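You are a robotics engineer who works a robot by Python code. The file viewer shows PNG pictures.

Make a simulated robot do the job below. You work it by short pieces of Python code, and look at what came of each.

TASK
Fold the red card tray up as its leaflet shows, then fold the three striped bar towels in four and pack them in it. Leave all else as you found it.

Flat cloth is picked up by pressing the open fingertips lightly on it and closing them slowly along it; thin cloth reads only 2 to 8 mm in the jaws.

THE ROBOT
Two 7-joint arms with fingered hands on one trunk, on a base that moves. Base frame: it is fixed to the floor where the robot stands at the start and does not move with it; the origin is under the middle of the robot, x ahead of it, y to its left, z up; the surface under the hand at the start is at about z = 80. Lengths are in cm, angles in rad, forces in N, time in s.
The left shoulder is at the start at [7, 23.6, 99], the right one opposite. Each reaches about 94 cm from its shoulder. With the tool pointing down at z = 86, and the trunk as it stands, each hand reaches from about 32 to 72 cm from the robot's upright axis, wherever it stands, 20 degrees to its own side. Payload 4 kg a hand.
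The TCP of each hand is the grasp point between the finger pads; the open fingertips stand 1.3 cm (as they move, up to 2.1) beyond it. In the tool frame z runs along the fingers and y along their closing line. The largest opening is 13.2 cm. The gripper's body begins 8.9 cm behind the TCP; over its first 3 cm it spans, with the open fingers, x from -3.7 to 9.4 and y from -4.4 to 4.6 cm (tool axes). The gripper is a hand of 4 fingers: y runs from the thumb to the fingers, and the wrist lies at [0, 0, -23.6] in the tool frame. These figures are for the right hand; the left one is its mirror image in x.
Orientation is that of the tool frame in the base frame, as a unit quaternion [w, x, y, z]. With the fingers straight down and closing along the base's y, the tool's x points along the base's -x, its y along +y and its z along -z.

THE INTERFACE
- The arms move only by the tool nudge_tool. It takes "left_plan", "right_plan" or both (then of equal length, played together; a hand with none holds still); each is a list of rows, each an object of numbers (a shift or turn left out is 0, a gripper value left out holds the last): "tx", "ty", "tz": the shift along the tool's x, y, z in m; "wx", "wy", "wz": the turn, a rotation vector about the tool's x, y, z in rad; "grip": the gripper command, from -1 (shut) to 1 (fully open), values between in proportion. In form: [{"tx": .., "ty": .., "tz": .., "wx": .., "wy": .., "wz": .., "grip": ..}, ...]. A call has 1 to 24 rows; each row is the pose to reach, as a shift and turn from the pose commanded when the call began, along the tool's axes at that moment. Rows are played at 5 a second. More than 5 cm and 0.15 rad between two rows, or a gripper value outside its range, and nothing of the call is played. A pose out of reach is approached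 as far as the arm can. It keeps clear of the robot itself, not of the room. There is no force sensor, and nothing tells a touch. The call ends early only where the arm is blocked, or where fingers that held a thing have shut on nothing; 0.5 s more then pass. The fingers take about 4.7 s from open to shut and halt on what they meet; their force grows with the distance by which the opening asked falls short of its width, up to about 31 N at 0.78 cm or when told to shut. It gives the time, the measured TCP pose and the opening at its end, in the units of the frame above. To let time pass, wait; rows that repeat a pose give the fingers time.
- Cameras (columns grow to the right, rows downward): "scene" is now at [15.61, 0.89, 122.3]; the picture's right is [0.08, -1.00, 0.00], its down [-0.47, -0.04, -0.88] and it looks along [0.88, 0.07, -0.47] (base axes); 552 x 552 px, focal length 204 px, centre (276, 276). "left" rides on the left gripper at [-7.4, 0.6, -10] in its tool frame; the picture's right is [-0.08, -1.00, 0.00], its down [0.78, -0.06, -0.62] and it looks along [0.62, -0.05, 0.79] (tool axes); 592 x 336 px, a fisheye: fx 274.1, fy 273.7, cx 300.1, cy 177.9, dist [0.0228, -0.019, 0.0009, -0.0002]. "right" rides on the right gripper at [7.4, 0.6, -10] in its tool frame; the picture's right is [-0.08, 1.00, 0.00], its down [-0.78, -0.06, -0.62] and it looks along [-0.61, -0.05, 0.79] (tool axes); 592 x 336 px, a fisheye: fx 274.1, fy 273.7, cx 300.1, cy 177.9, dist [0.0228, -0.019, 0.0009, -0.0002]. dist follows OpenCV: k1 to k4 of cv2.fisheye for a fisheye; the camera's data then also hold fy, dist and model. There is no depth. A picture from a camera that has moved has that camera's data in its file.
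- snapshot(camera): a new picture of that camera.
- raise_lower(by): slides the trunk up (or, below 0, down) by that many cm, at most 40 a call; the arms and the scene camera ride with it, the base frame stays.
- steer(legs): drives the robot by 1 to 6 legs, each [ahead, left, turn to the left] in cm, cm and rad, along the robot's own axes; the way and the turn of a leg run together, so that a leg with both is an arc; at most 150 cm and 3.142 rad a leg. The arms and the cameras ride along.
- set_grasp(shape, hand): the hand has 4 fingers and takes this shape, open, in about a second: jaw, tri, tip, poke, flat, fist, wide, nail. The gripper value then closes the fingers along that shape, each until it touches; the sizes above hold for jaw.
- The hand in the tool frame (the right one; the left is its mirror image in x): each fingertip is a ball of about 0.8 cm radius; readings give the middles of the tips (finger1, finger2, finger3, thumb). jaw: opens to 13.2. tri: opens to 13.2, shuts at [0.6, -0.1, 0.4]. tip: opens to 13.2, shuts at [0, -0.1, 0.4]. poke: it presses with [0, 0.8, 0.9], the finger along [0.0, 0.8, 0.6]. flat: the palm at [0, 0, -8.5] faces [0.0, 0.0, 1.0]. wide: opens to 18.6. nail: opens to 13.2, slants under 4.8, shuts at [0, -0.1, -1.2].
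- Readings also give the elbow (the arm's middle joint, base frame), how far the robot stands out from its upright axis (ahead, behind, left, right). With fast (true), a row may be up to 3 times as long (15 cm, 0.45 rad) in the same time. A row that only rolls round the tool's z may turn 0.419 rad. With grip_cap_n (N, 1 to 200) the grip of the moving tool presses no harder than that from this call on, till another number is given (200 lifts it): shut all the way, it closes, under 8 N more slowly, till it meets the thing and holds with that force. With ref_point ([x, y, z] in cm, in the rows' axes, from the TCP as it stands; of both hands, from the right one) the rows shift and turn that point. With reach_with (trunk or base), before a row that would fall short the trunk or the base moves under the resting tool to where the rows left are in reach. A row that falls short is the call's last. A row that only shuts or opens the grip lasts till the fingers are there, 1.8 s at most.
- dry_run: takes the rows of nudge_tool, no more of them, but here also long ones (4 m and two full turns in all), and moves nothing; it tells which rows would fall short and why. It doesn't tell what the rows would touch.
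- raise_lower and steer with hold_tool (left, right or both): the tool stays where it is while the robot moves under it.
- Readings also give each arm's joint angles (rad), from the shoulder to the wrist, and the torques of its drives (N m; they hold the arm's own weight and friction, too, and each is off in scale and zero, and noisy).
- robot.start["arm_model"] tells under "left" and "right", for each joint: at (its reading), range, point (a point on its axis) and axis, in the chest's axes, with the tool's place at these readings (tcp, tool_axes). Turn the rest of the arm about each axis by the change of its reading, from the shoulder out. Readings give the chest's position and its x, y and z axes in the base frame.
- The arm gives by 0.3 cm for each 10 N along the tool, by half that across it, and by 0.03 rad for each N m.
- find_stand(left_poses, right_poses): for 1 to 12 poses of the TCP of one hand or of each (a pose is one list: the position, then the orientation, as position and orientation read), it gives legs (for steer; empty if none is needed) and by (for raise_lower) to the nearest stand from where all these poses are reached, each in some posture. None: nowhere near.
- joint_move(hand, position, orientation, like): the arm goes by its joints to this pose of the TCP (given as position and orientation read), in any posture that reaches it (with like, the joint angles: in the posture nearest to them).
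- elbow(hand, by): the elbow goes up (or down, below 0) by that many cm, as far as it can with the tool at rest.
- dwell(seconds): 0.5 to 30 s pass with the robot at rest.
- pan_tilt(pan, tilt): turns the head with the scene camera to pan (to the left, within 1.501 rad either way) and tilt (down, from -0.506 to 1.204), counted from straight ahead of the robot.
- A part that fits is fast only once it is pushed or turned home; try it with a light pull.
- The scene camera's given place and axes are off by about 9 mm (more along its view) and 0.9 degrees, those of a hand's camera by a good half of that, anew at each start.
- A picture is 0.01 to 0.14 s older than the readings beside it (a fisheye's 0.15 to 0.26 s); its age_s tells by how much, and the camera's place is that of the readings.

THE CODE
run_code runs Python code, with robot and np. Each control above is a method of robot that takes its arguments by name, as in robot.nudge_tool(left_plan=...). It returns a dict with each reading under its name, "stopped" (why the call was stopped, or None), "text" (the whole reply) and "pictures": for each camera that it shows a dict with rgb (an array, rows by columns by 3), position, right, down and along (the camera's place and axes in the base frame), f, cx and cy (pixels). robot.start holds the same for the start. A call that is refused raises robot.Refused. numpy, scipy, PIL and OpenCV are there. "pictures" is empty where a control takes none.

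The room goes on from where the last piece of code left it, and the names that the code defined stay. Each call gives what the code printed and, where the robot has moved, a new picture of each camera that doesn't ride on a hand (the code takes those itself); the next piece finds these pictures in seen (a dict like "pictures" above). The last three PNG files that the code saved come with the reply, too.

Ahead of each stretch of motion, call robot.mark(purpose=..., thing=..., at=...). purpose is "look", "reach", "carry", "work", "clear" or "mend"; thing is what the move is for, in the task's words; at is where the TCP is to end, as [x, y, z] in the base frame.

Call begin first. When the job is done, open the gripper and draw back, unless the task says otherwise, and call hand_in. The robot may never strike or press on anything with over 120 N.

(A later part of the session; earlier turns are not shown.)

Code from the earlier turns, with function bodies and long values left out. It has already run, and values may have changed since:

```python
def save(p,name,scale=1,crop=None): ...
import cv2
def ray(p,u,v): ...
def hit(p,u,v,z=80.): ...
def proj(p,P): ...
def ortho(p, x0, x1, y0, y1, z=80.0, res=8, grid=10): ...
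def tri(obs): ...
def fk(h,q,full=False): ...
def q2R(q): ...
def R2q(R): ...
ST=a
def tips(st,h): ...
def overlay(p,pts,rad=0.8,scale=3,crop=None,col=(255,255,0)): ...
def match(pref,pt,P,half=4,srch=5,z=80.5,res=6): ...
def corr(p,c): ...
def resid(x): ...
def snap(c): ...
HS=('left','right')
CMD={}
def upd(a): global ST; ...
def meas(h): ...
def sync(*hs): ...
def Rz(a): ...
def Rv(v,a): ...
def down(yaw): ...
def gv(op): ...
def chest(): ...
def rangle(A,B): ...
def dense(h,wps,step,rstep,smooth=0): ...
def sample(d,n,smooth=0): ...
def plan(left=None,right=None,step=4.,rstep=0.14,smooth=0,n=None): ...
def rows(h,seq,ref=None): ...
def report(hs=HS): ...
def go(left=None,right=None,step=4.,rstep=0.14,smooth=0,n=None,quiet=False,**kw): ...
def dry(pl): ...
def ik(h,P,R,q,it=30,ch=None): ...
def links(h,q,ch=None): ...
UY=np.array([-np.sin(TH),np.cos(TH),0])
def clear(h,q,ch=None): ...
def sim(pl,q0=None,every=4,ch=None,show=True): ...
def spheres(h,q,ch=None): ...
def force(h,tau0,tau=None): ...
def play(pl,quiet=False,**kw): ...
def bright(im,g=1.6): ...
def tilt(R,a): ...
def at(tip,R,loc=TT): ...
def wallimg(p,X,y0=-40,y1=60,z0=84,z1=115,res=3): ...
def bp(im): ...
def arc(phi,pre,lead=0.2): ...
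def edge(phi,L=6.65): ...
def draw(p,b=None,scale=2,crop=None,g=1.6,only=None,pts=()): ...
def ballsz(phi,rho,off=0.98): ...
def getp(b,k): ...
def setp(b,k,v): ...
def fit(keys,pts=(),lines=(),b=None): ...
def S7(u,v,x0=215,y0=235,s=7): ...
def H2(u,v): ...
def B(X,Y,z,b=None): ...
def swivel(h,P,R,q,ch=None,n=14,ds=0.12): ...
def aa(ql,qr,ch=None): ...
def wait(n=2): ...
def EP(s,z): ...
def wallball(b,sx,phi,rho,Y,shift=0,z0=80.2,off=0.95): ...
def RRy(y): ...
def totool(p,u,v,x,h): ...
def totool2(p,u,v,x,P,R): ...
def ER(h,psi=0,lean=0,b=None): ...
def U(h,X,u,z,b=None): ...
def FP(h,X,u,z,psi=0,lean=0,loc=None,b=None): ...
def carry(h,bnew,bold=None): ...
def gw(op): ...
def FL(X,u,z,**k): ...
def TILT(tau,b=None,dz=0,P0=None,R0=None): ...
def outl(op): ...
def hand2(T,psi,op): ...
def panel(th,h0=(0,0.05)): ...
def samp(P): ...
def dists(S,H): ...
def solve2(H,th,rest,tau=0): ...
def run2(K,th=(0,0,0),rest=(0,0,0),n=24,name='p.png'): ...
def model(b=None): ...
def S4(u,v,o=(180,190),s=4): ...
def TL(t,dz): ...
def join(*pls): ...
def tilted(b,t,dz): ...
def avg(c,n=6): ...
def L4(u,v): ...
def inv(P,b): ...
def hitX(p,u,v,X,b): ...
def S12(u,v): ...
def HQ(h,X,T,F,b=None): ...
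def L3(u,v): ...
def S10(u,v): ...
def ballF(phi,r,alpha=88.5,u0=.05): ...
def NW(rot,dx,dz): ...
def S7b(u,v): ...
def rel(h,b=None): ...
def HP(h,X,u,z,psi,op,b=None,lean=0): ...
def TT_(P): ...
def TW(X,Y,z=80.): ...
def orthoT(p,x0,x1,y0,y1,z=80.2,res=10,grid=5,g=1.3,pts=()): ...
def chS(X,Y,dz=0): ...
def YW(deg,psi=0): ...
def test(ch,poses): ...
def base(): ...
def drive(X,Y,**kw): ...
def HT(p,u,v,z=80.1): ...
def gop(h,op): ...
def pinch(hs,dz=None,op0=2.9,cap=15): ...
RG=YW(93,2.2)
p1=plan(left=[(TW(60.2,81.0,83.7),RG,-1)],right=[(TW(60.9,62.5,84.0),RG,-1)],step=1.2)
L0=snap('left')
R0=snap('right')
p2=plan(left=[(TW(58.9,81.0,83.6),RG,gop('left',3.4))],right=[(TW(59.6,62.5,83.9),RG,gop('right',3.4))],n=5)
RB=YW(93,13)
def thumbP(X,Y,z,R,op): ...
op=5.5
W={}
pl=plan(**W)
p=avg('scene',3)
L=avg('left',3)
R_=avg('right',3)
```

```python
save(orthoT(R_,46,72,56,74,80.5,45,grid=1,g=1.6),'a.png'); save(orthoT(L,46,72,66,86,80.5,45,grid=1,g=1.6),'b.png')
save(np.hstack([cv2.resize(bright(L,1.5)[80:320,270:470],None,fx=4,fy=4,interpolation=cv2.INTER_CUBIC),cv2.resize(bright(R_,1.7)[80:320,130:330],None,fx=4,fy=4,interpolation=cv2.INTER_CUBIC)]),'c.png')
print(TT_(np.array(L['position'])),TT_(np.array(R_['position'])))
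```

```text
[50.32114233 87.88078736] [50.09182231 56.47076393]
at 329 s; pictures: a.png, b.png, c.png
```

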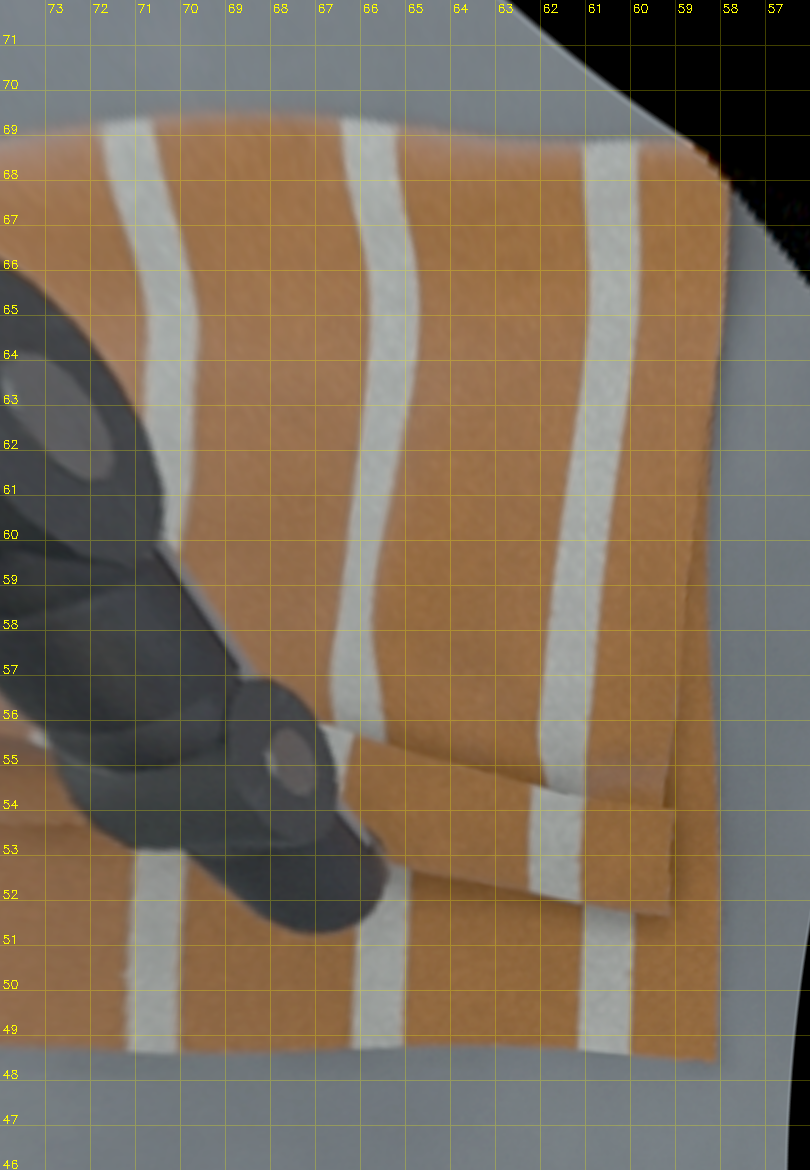

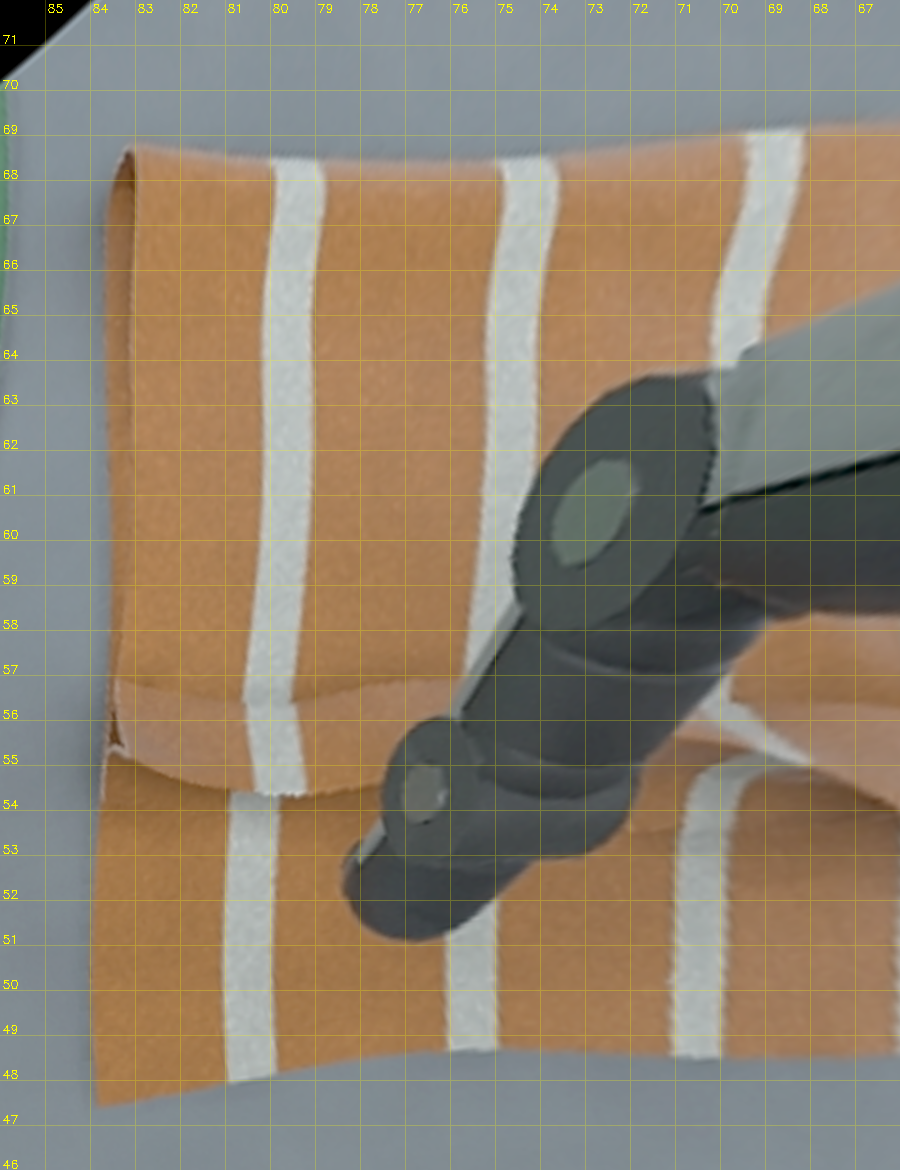

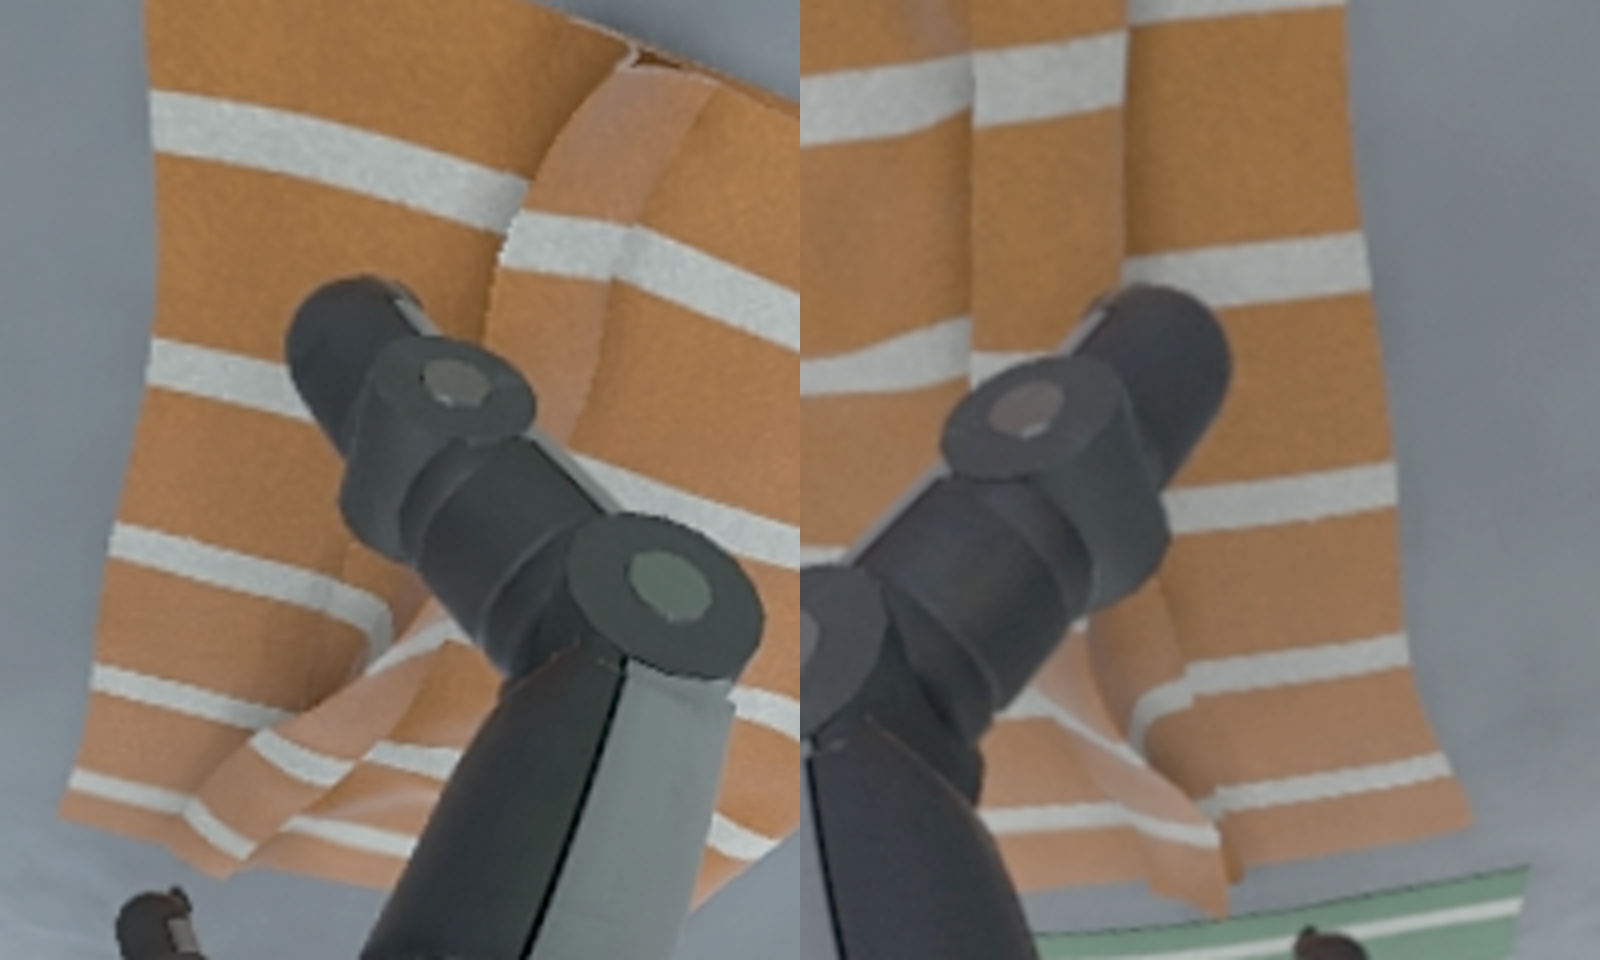

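```python
RG=YW(90,2.2)
def closing(h,op0,n=None,d=0.42):
    ops=np.arange(op0-d,0,-d).tolist()
    return [gop(h,o) for o in ops]+[-1.,-1.,-1.]
def pinch2(hs,op0,cap=14,shift=None,d=0.45):
    shift=shift or {}
    pl={}
    for h in hs:
        g=closing(h,op0,d=d); n=len(g)-2
        pl[h]=[(CMD[h][0]+np.array(shift.get(h,[0,0,0]))*min(1,(i+1)/n),CMD[h][1],gi) for i,gi in enumerate(g)]
    return play(pl,grip_cap_n=cap)
robot.mark(purpose='mend',thing='orange striped bar towel (hem turned back)',at=TW(55,73,81.5).tolist())
op=4.6
W={'left':[(TW(54.2,80.9,84.3),RG,gop('left',op),1.6),(TW(54.9,80.9,81.45),RG,gop('left',op),0.9)],
   'right':[(TW(54.0,65.3,84.6),RG,gop('right',op),1.6),(TW(54.7,65.3,81.7),RG,gop('right',op),0.9)]}
pl=plan(**W); sim(pl,show=False)
play(pl)
L=avg('left',2); R_=avg('right',2)
save(L,'b.png',2); save(R_,'c.png',2)
```

```text
rows 8 min leaflet/wall/table {'left': [34.0, 40.5, 8.6], 'right': [10.8, 39.1, 8.9]} arm-arm 5.0 ikerr 0.000
left t 330.5 P [60.93 76.3  81.5 ] err [-0.11 -0.08  0.05] [-0.001  0.001  0.   ] open 4.69 
   q [1.648, 0.403, -2.131, 2.231, -1.089, -0.222, 0.173] tau [14.92, 0.46, 6.96, 0.05, 0.1, 0.02, -0.06] 
   elbow [69.78, 99.9, 126.01] tips [[-2.31, 3.08, 0.46], [-0.02, 2.95, 0.5], [2.27, 3.12, 0.54], [0.06, -3.11, 0.28]]
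right t 330.5 P [59.56 60.96 81.79] err [-0.06  0.12  0.09] [-0.003  0.003  0.   ] open 4.64 
   q [1.609, 0.244, -2.047, 2.145, -1.143, -0.178, 0.274] tau [17.65, 1.77, 8.66, 2.4, -0.01, -0.07, 0.09] 
   elbow [66.21, 35.99, 125.0] tips [[2.35, 3.07, 0.55], [0.04, 3.13, 0.59], [-2.35, 3.13, 0.45], [-0.09, -3.21, 0.31]]
at 331 s; pictures: scene, b.png, c.png
```

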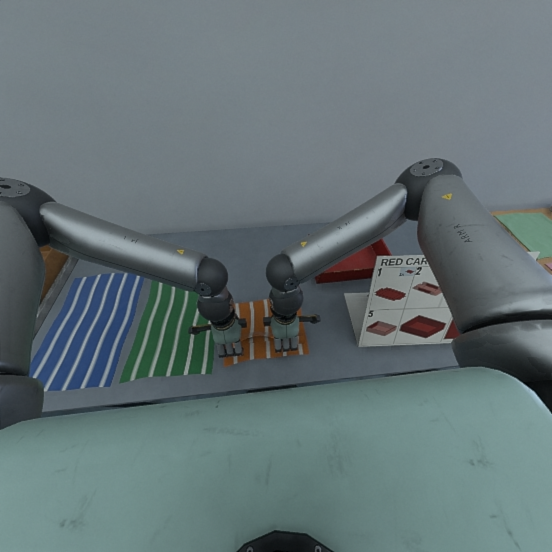

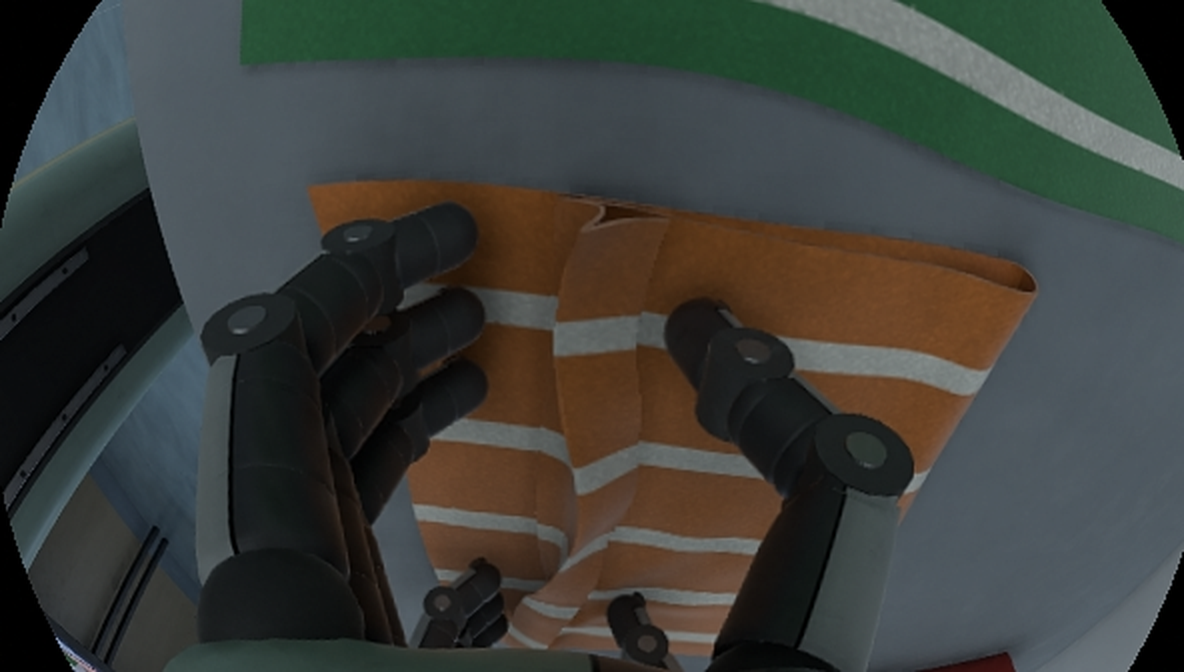

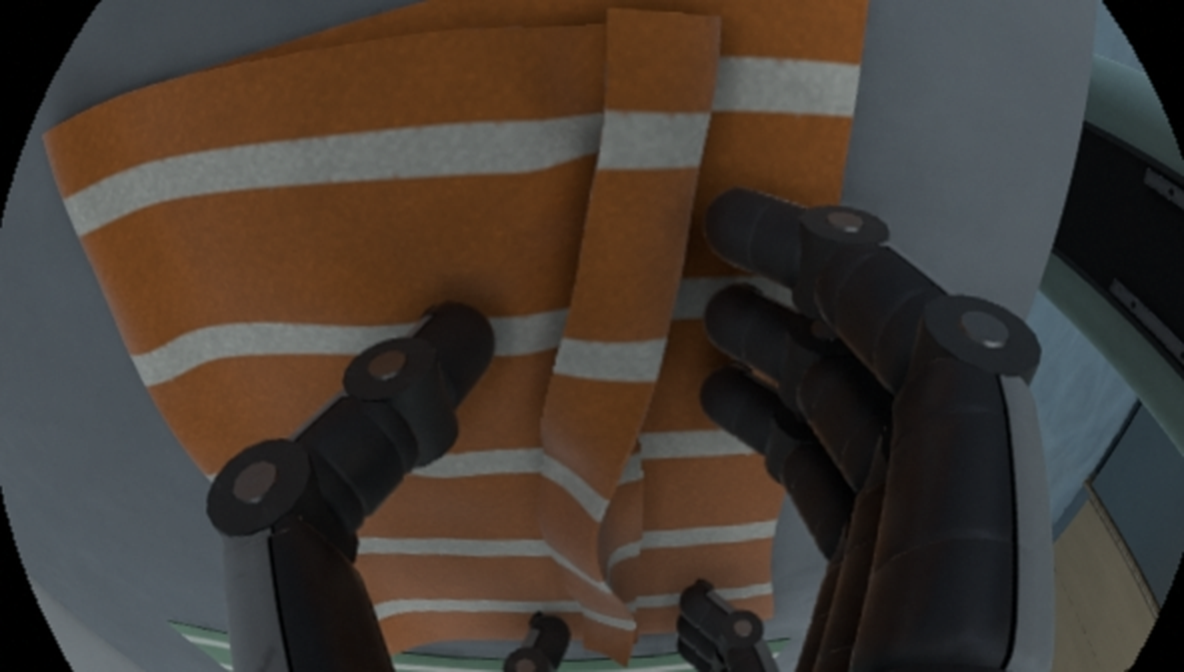

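```python
pinch2(HS,4.6,cap=14)
go(left=[(TW(56.5,80.6,85.2),RG,-1)],right=[(TW(56.3,65.3,85.4),RG,-1)],step=1.2)
p=avg('scene',2); L=avg('left',2); R_=avg('right',2)
save(L,'b.png',2); save(R_,'c.png',2); save(bright(p,1.3),'a.png',7,(200,275,330,385))
```

```text
left t 335.6 P [60.92 76.3  81.5 ] err [-0.12 -0.08  0.05] [-0.001  0.001  0.   ] open 0.43 
   q [1.648, 0.405, -2.131, 2.231, -1.089, -0.222, 0.173] tau [15.31, 0.14, 6.98, 0.21, -0.2, 0.11, -0.02] 
   elbow [69.78, 99.9, 126.01] tips [[-2.38, 0.38, 0.17], [0.01, 1.17, 0.56], [2.27, 0.43, 0.29], [-0.03, -0.53, -0.05]]
right t 335.6 P [59.55 60.94 81.77] err [-0.07  0.1   0.07] [-0.003  0.003  0.   ] open 0.17 
   q [1.609, 0.244, -2.047, 2.145, -1.143, -0.178, 0.274] tau [17.27, 1.0, 8.64, 2.04, -0.18, 0.09, 0.08] 
   elbow [66.21, 35.99, 125.0] tips [[2.3, 0.39, 0.29], [0.0, 1.22, 0.48], [-2.33, 0.52, 0.39], [-0.03, -0.49, 0.05]]
left t 337.2 P [62.56 75.92 85.23] err [-0.05 -0.03  0.03] [-0.001  0.001  0.   ] open 0.05 
   q [1.723, 0.424, -2.075, 2.243, -1.127, -0.12, 0.18] tau [15.99, -0.04, 7.5, -0.13, -0.23, 0.11, -0.05] 
   elbow [69.51, 100.5, 128.92] tips [[-2.34, 0.18, 0.19], [-0.02, 1.13, 0.65], [2.31, 0.32, 0.26], [0.06, -0.41, 0.14]]
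right t 337.2 P [61.12 60.81 85.49] err [-0.1   0.1   0.09] [-0.003  0.003  0.   ] open 0.02 
   q [1.691, 0.267, -2.004, 2.162, -1.164, -0.082, 0.274] tau [17.84, 1.22, 8.69, 1.62, -0.19, 0.06, 0.07] 
   elbow [65.9, 35.3, 128.18] tips [[2.3, 0.18, 0.2], [0.08, 1.25, 0.61], [-2.33, 0.43, 0.24], [-0.03, -0.49, 0.05]]
at 337 s; pictures: scene, b.png, c.png, a.png
```

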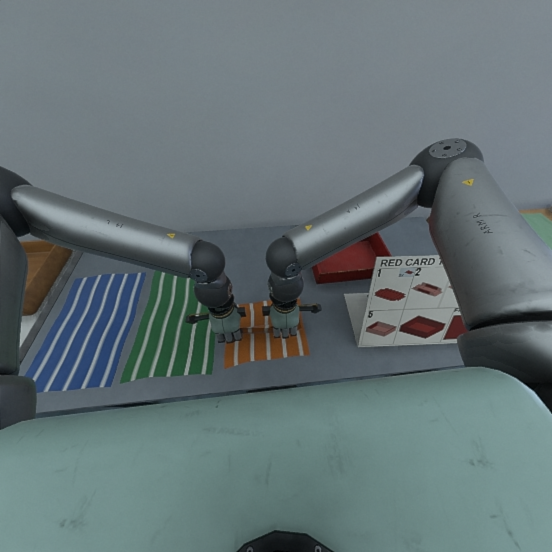

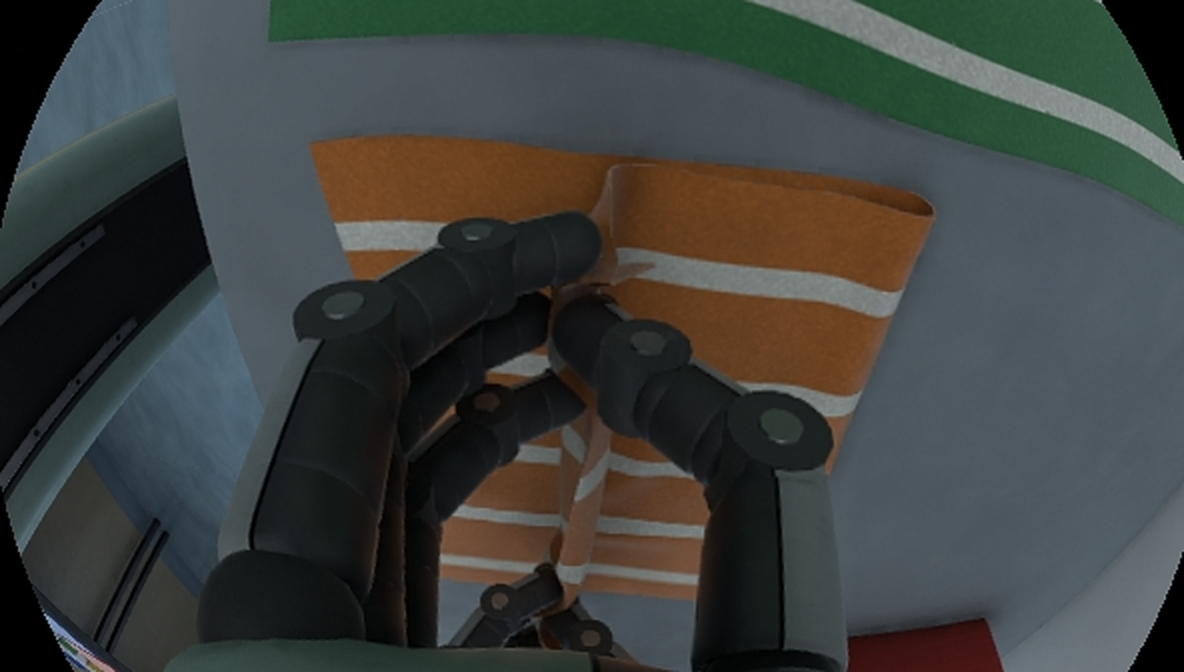

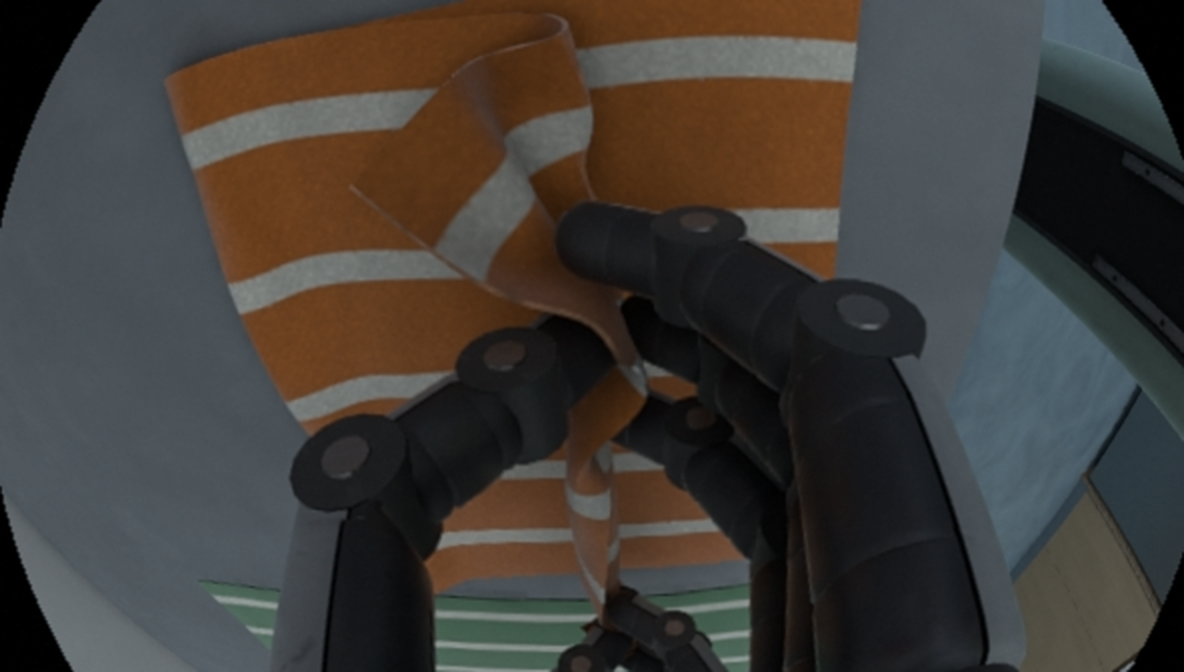

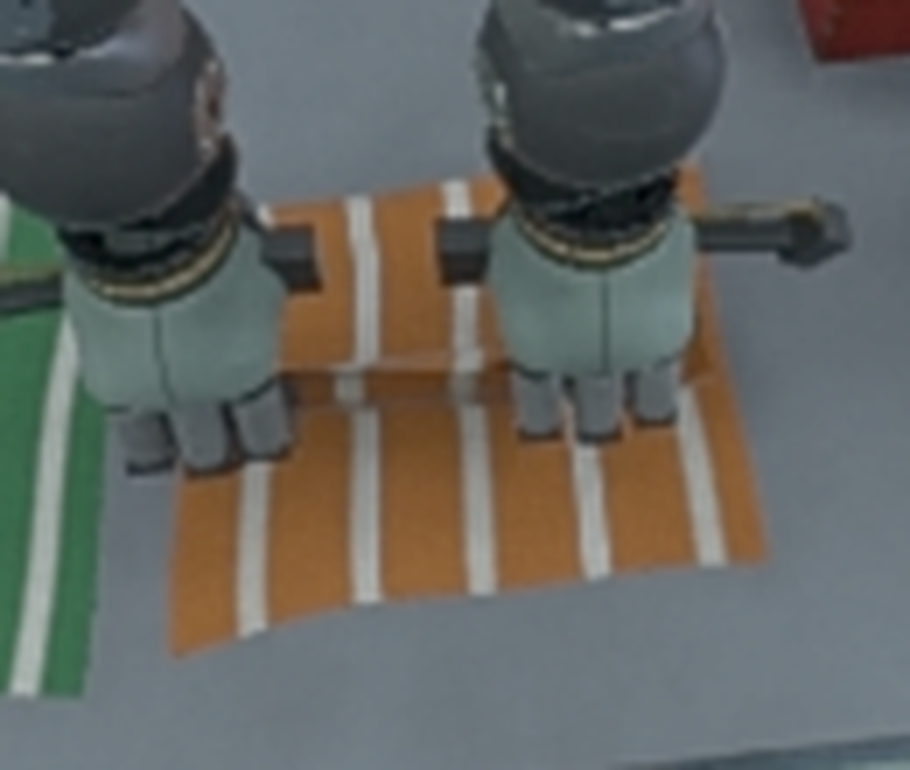

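```python
robot.mark(purpose='mend',thing='orange striped bar towel (lay the half back)',at=TW(86,72,83).tolist())
pl=plan(left=[(TW(62,80.4,91.5),RG,-1),(TW(69,80.2,94),RG,-1),(TW(77,80.1,91),RG,-1),(TW(83.5,80.0,85.5),RG,-1),(TW(85.8,80,82.6),RG,-1)],
        right=[(TW(62,65.1,92.5),RG,-1),(TW(69.5,65,95.5),RG,-1),(TW(78.5,64.9,92),RG,-1),(TW(85.5,64.8,86),RG,-1),(TW(88.2,64.7,82.9),RG,-1)],step=2.4,smooth=1)
sim(pl,show=False)
play(pl)
p=avg('scene',2); L=avg('left',2); R_=avg('right',2)
save(np.hstack([orthoT(q,45,95,50,92,80.2,12) for q in (L,p,R_)]),'a.png')
save(L,'b.png',2); save(R_,'c.png',2)
```

```text
rows 17 min leaflet/wall/table {'left': [33.9, 17.5, 9.8], 'right': [13.4, 15.1, 10.1]} arm-arm 0.8 ikerr 0.000
left t 341.8 P [91.78 72.99 82.62] err [ 0.01 -0.08  0.02] [-0. -0.  0.] open 0.04 
   q [1.644, 0.077, -2.231, 1.002, -1.052, 0.426, -0.567] tau [23.29, 0.96, 5.04, -3.32, -0.66, -0.2, -0.02] 
   elbow [70.81, 88.8, 125.81] tips [[-2.34, 0.18, 0.19], [-0.02, 1.13, 0.65], [2.24, 0.21, 0.34], [0.06, -0.41, 0.14]]
right t 341.8 P [92.98 57.68 82.89] err [ 0.01  0.05 -0.01] [-0.003 -0.     0.   ] open 0.01 
   q [1.576, -0.124, -2.29, 0.668, -1.103, 0.572, -0.653] tau [26.59, 2.43, 4.79, -3.53, -0.48, -0.44, 0.14] 
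   elbow [66.99, 48.31, 123.3] tips [[2.29, 0.1, 0.2], [0.08, 1.25, 0.61], [-2.33, 0.43, 0.24], [-0.03, -0.49, 0.05]]
at 342 s; pictures: scene, a.png, b.png, c.png
```

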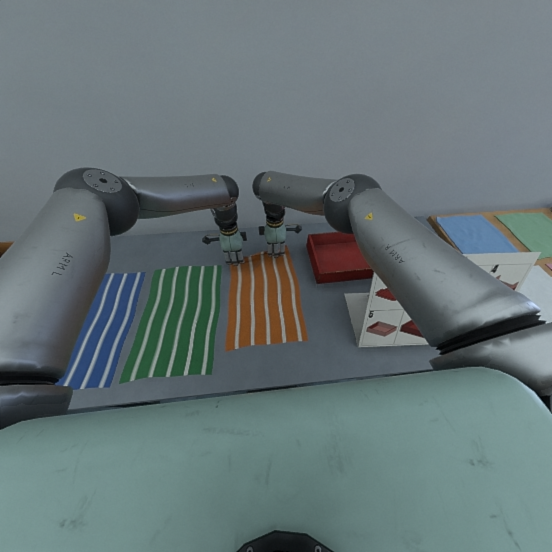

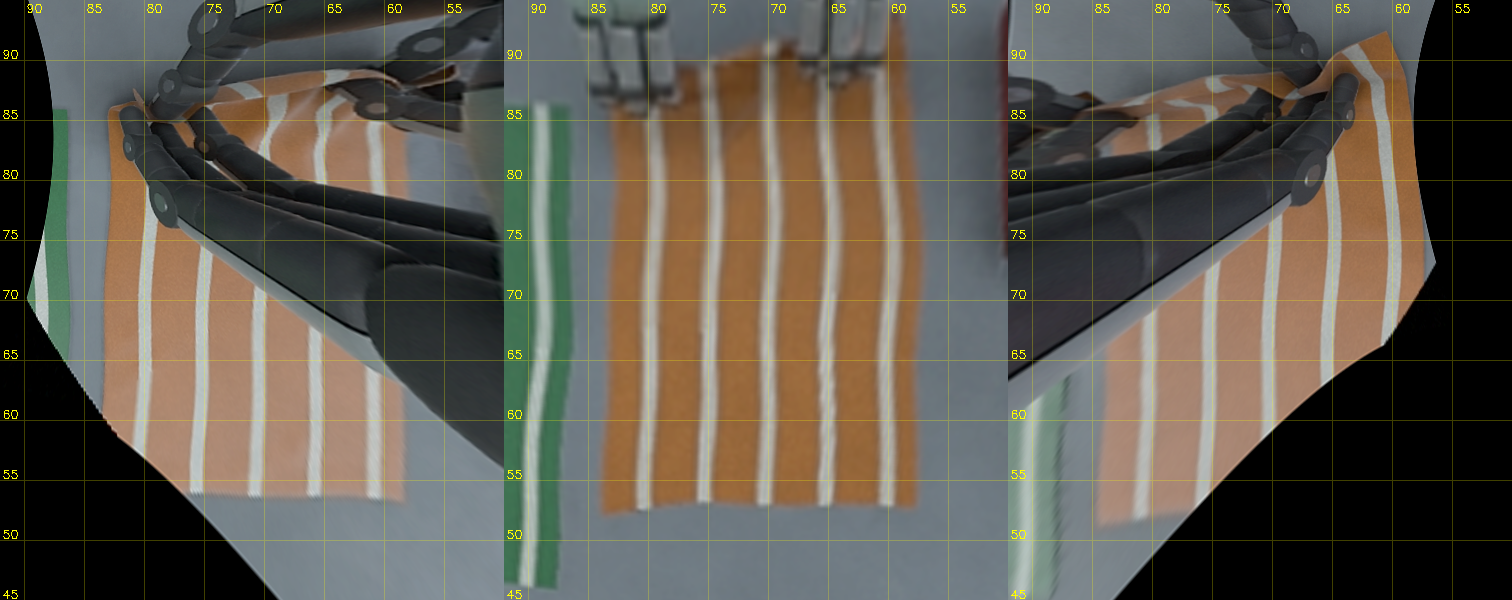

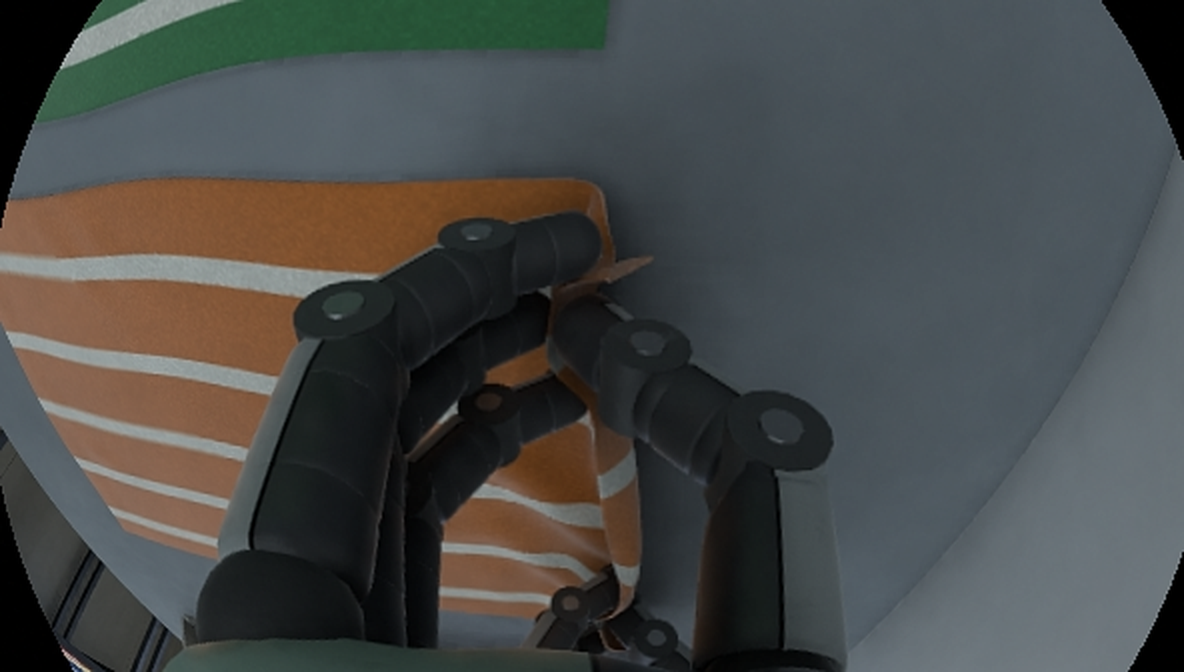

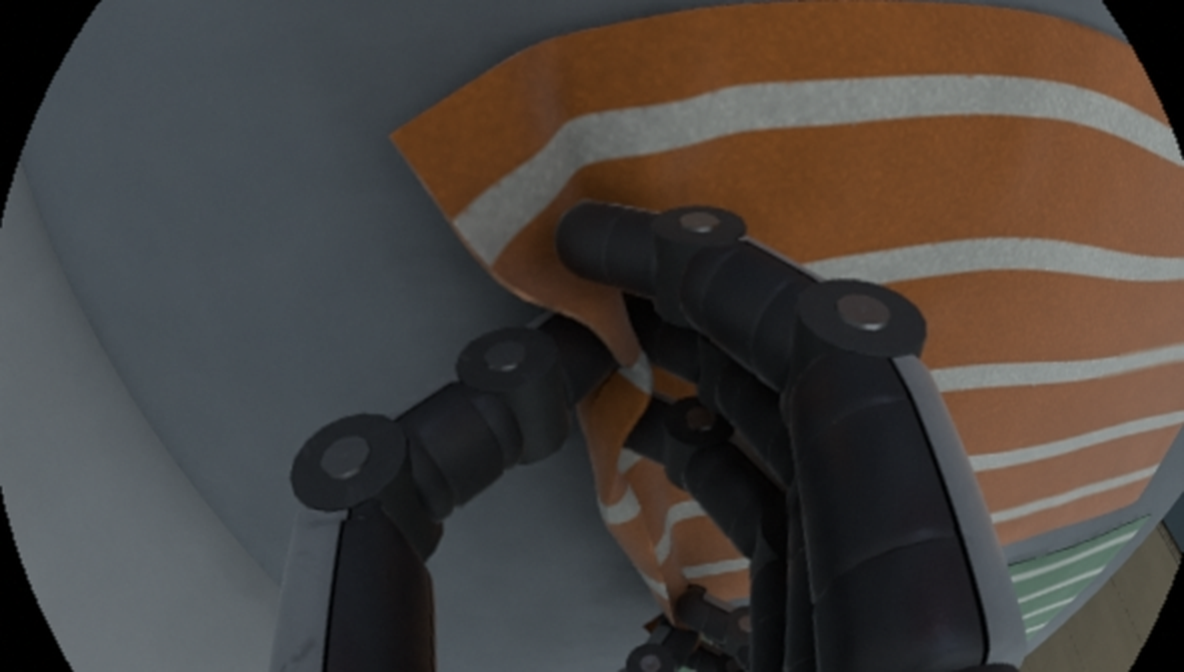

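```python
op=5.3
robot.mark(purpose='clear',thing='orange striped bar towel',at=TW(86,72,84).tolist())
p1=plan(left=[(TW(86.3,80,83.0),RG,gop('left',2.0),0.2),(TW(86.3,80,84.5),RG,gop('left',3.6),0.6)],right=[(TW(88.5,64.7,83.2),RG,gop('right',2.0),0.2),(TW(88.3,64.7,85),RG,gop('right',3.6),0.6)])
play(p1,quiet=True)
robot.mark(purpose='reach',thing='orange striped bar towel (mid-line)',at=TW(72.7,70,81).tolist())
pl=plan(left=[(TW(82,80,86.5),RG,gop('left',op)),(TW(74,80,85.5),RG,gop('left',op)),(TW(72.6,80,83.2),RG,gop('left',op),1.5)],
        right=[(TW(83,63,86.8),RG,gop('right',op)),(TW(74.3,60.2,85.8),RG,gop('right',op)),(TW(72.9,60,83.6),RG,gop('right',op),1.5)],step=3,smooth=1)
sim(pl,show=False); play(pl)
p=avg('scene',2); L=avg('left',2); R_=avg('right',2)
save(np.hstack([orthoT(q,48,98,50,92,80.2,12) for q in (L,p,R_)]),'a.png')
```

```text
rows 8 min leaflet/wall/table {'left': [34.9, 18.4, 10.4], 'right': [11.1, 17.2, 10.8]} arm-arm 2.4 ikerr 0.000
left t 346.4 P [78.55 74.13 83.21] err [-0.06  0.03  0.01] [-0.    -0.003  0.   ] open 5.2 
   q [1.679, 0.346, -2.073, 1.67, -1.107, 0.086, -0.258] tau [20.43, -0.02, 9.23, -1.25, 0.03, 0.09, -0.06] 
   elbow [70.29, 97.81, 127.5] tips [[-2.21, 3.32, 0.55], [-0.05, 3.39, 0.5], [2.28, 3.35, 0.5], [0.03, -3.63, 0.45]]
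right t 346.4 P [77.35 54.2  83.66] err [-0.    0.06  0.06] [-0.003 -0.     0.   ] open 5.27 
   q [1.679, 0.356, -2.059, 1.662, -1.124, 0.094, -0.278] tau [21.76, 0.72, 9.94, -0.07, -0.08, 0.08, 0.07] 
   elbow [65.01, 32.31, 127.5] tips [[2.33, 3.39, 0.56], [0.02, 3.43, 0.49], [-2.25, 3.49, 0.48], [0.03, -3.56, 0.38]]
at 346 s; pictures: scene, a.png
```

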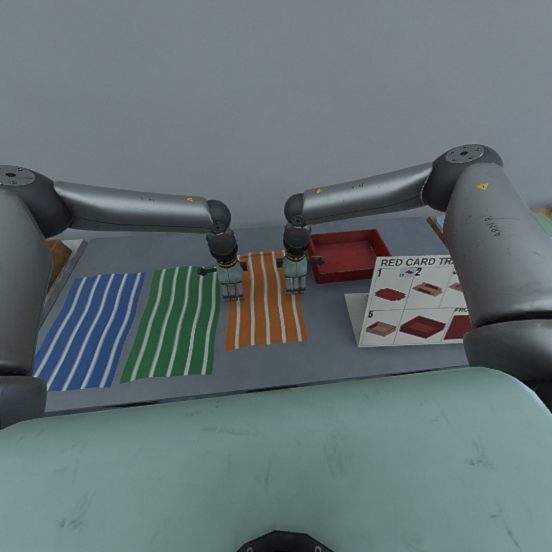

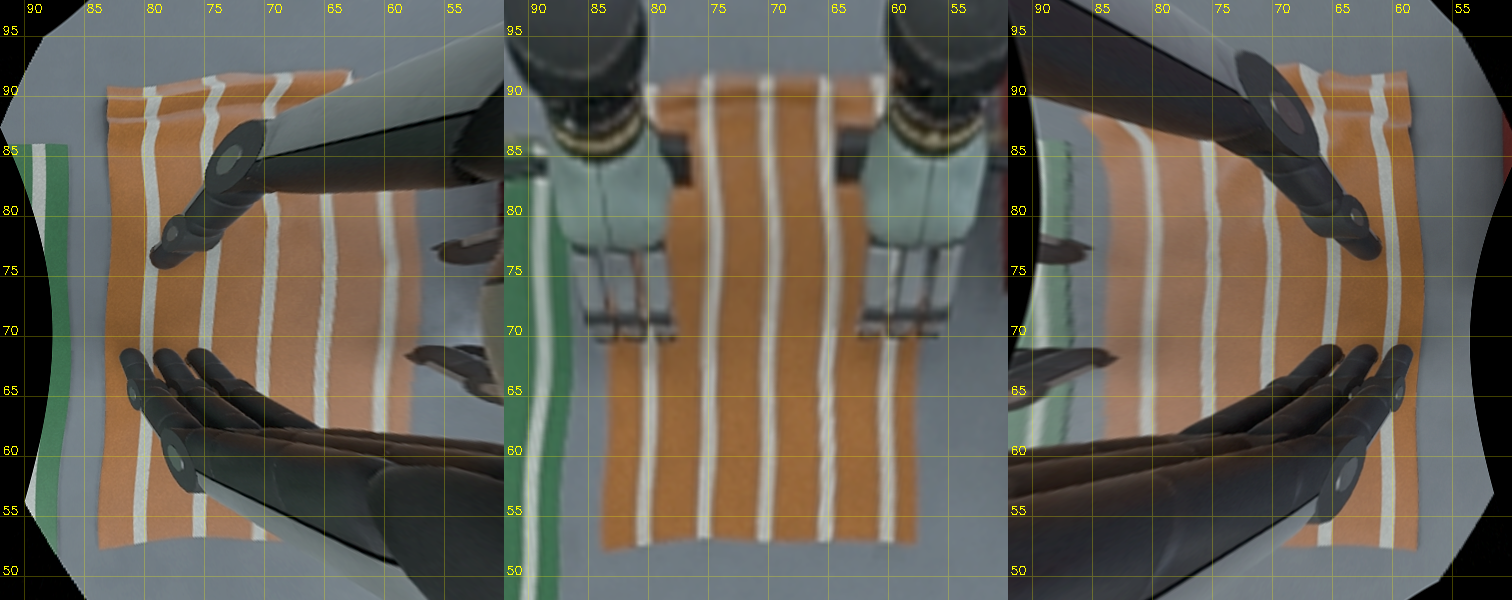

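```python
robot.mark(purpose='work',thing='orange striped bar towel (pinch the mid-line)',at=TW(72.8,70,81).tolist())
go(left=[(TW(72.9,80,80.85),RG,gop('left',op))],right=[(TW(72.7,60,81.25),RG,gop('right',op))],step=0.8)
e={h:ST[h+'_position'][2]-CMD[h][0][2] for h in HS}; print(e)
```

```text
left t 347.4 P [78.86 74.05 81.26] err [-0.05 -0.03  0.41] [-0.002 -0.01   0.   ] open 5.17 
   q [1.639, 0.328, -2.087, 1.623, -1.08, 0.065, -0.281] tau [16.15, -0.51, 6.52, -1.29, 0.45, 0.24, -0.08] 
   elbow [70.39, 97.3, 126.1] tips [[-2.21, 3.32, 0.55], [-0.05, 3.39, 0.5], [2.28, 3.35, 0.5], [0.06, -3.47, 0.29]]
right t 347.4 P [77.17 54.29 81.68] err [0.02 0.14 0.43] [-0.003 -0.009  0.   ] open 5.29 
   q [1.639, 0.346, -2.073, 1.637, -1.1, 0.059, -0.286] tau [18.08, 0.45, 8.0, 0.25, 0.31, 0.23, 0.02] 
   elbow [65.2, 32.62, 126.2] tips [[2.33, 3.39, 0.56], [0.02, 3.43, 0.49], [-2.25, 3.49, 0.48], [0.07, -3.65, 0.35]]
{'left': np.float64(0.4100000000000108), 'right': np.float64(0.4300000000000068)}
at 347 s; pictures: scene
```

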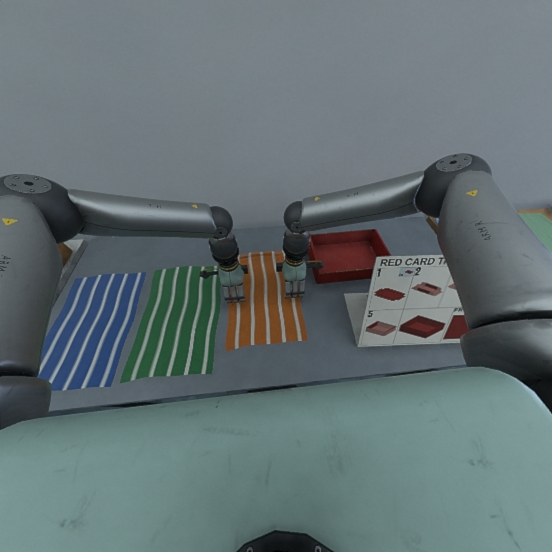

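```python
pinch2(HS,op,cap=15,shift={'left':-0.6*UY+[0,0,0.08],'right':0.6*UY+[0,0,0.08]})
p0=avg('scene',2); L0=avg('left',2); R0=avg('right',2)
go(left=[(TW(72.9,79.2,85.0),RG,-1)],right=[(TW(72.7,60.8,85.4),RG,-1)],step=0.9)
p=avg('scene',2); L=avg('left',2); R_=avg('right',2)
save(np.vstack([np.hstack([orthoT(q,48,98,50,92,80.2,11) for q in (L0,p0,R0)]),np.hstack([orthoT(q,48,98,50,92,80.2,11) for q in (L,p,R_)])]),'a.png')
save(L,'b.png',2); save(R_,'c.png',2)
```

```text
left t 352.5 P [78.82 73.49 81.09] err [-0.05  0.01  0.16] [-0.    -0.003  0.   ] open 0.59 
   q [1.634, 0.312, -2.084, 1.609, -1.086, 0.073, -0.278] tau [18.35, -0.37, 7.71, -1.38, 0.25, 0.1, -0.04] 
   elbow [70.52, 96.69, 125.9] tips [[-2.24, 0.52, 0.25], [-0.05, 1.16, 0.53], [2.33, 0.36, 0.17], [0.02, -0.46, -0.01]]
right t 352.5 P [77.19 54.87 81.57] err [-0.01  0.12  0.24] [-0.001  0.001  0.   ] open 0.55 
   q [1.637, 0.33, -2.07, 1.627, -1.103, 0.07, -0.283] tau [20.33, 0.51, 8.94, 0.55, 0.16, 0.09, 0.03] 
   elbow [65.43, 33.11, 126.1] tips [[2.32, 0.39, 0.2], [-0.02, 1.25, 0.49], [-2.32, 0.39, 0.27], [0.0, -0.48, -0.02]]
left t 354.3 P [78.8  73.29 85.01] err [-0.05  0.01  0.01] [-0.    -0.003  0.   ] open 0.2 
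   q [1.714, 0.326, -2.063, 1.669, -1.122, 0.124, -0.241] tau [19.77, -0.02, 9.23, -1.93, -0.08, 0.14, -0.07] 
   elbow [70.29, 97.2, 128.72] tips [[-2.3, 0.23, 0.28], [-0.05, 1.16, 0.53], [2.34, 0.2, 0.14], [-0.01, -0.2, -0.02]]
right t 354.3 P [77.26 55.1  85.5 ] err [0.04 0.15 0.1 ] [-0.001  0.001  0.   ] open 0.01 
   q [1.71, 0.346, -2.042, 1.681, -1.147, 0.117, -0.25] tau [21.58, 0.74, 9.72, -0.35, -0.12, 0.1, 0.04] 
   elbow [65.01, 32.59, 128.58] tips [[2.34, 0.04, 0.22], [-0.01, 1.27, 0.59], [-2.34, -0.04, 0.23], [0.02, -0.28, -0.06]]
at 354 s; pictures: scene, a.png, b.png, c.png
```

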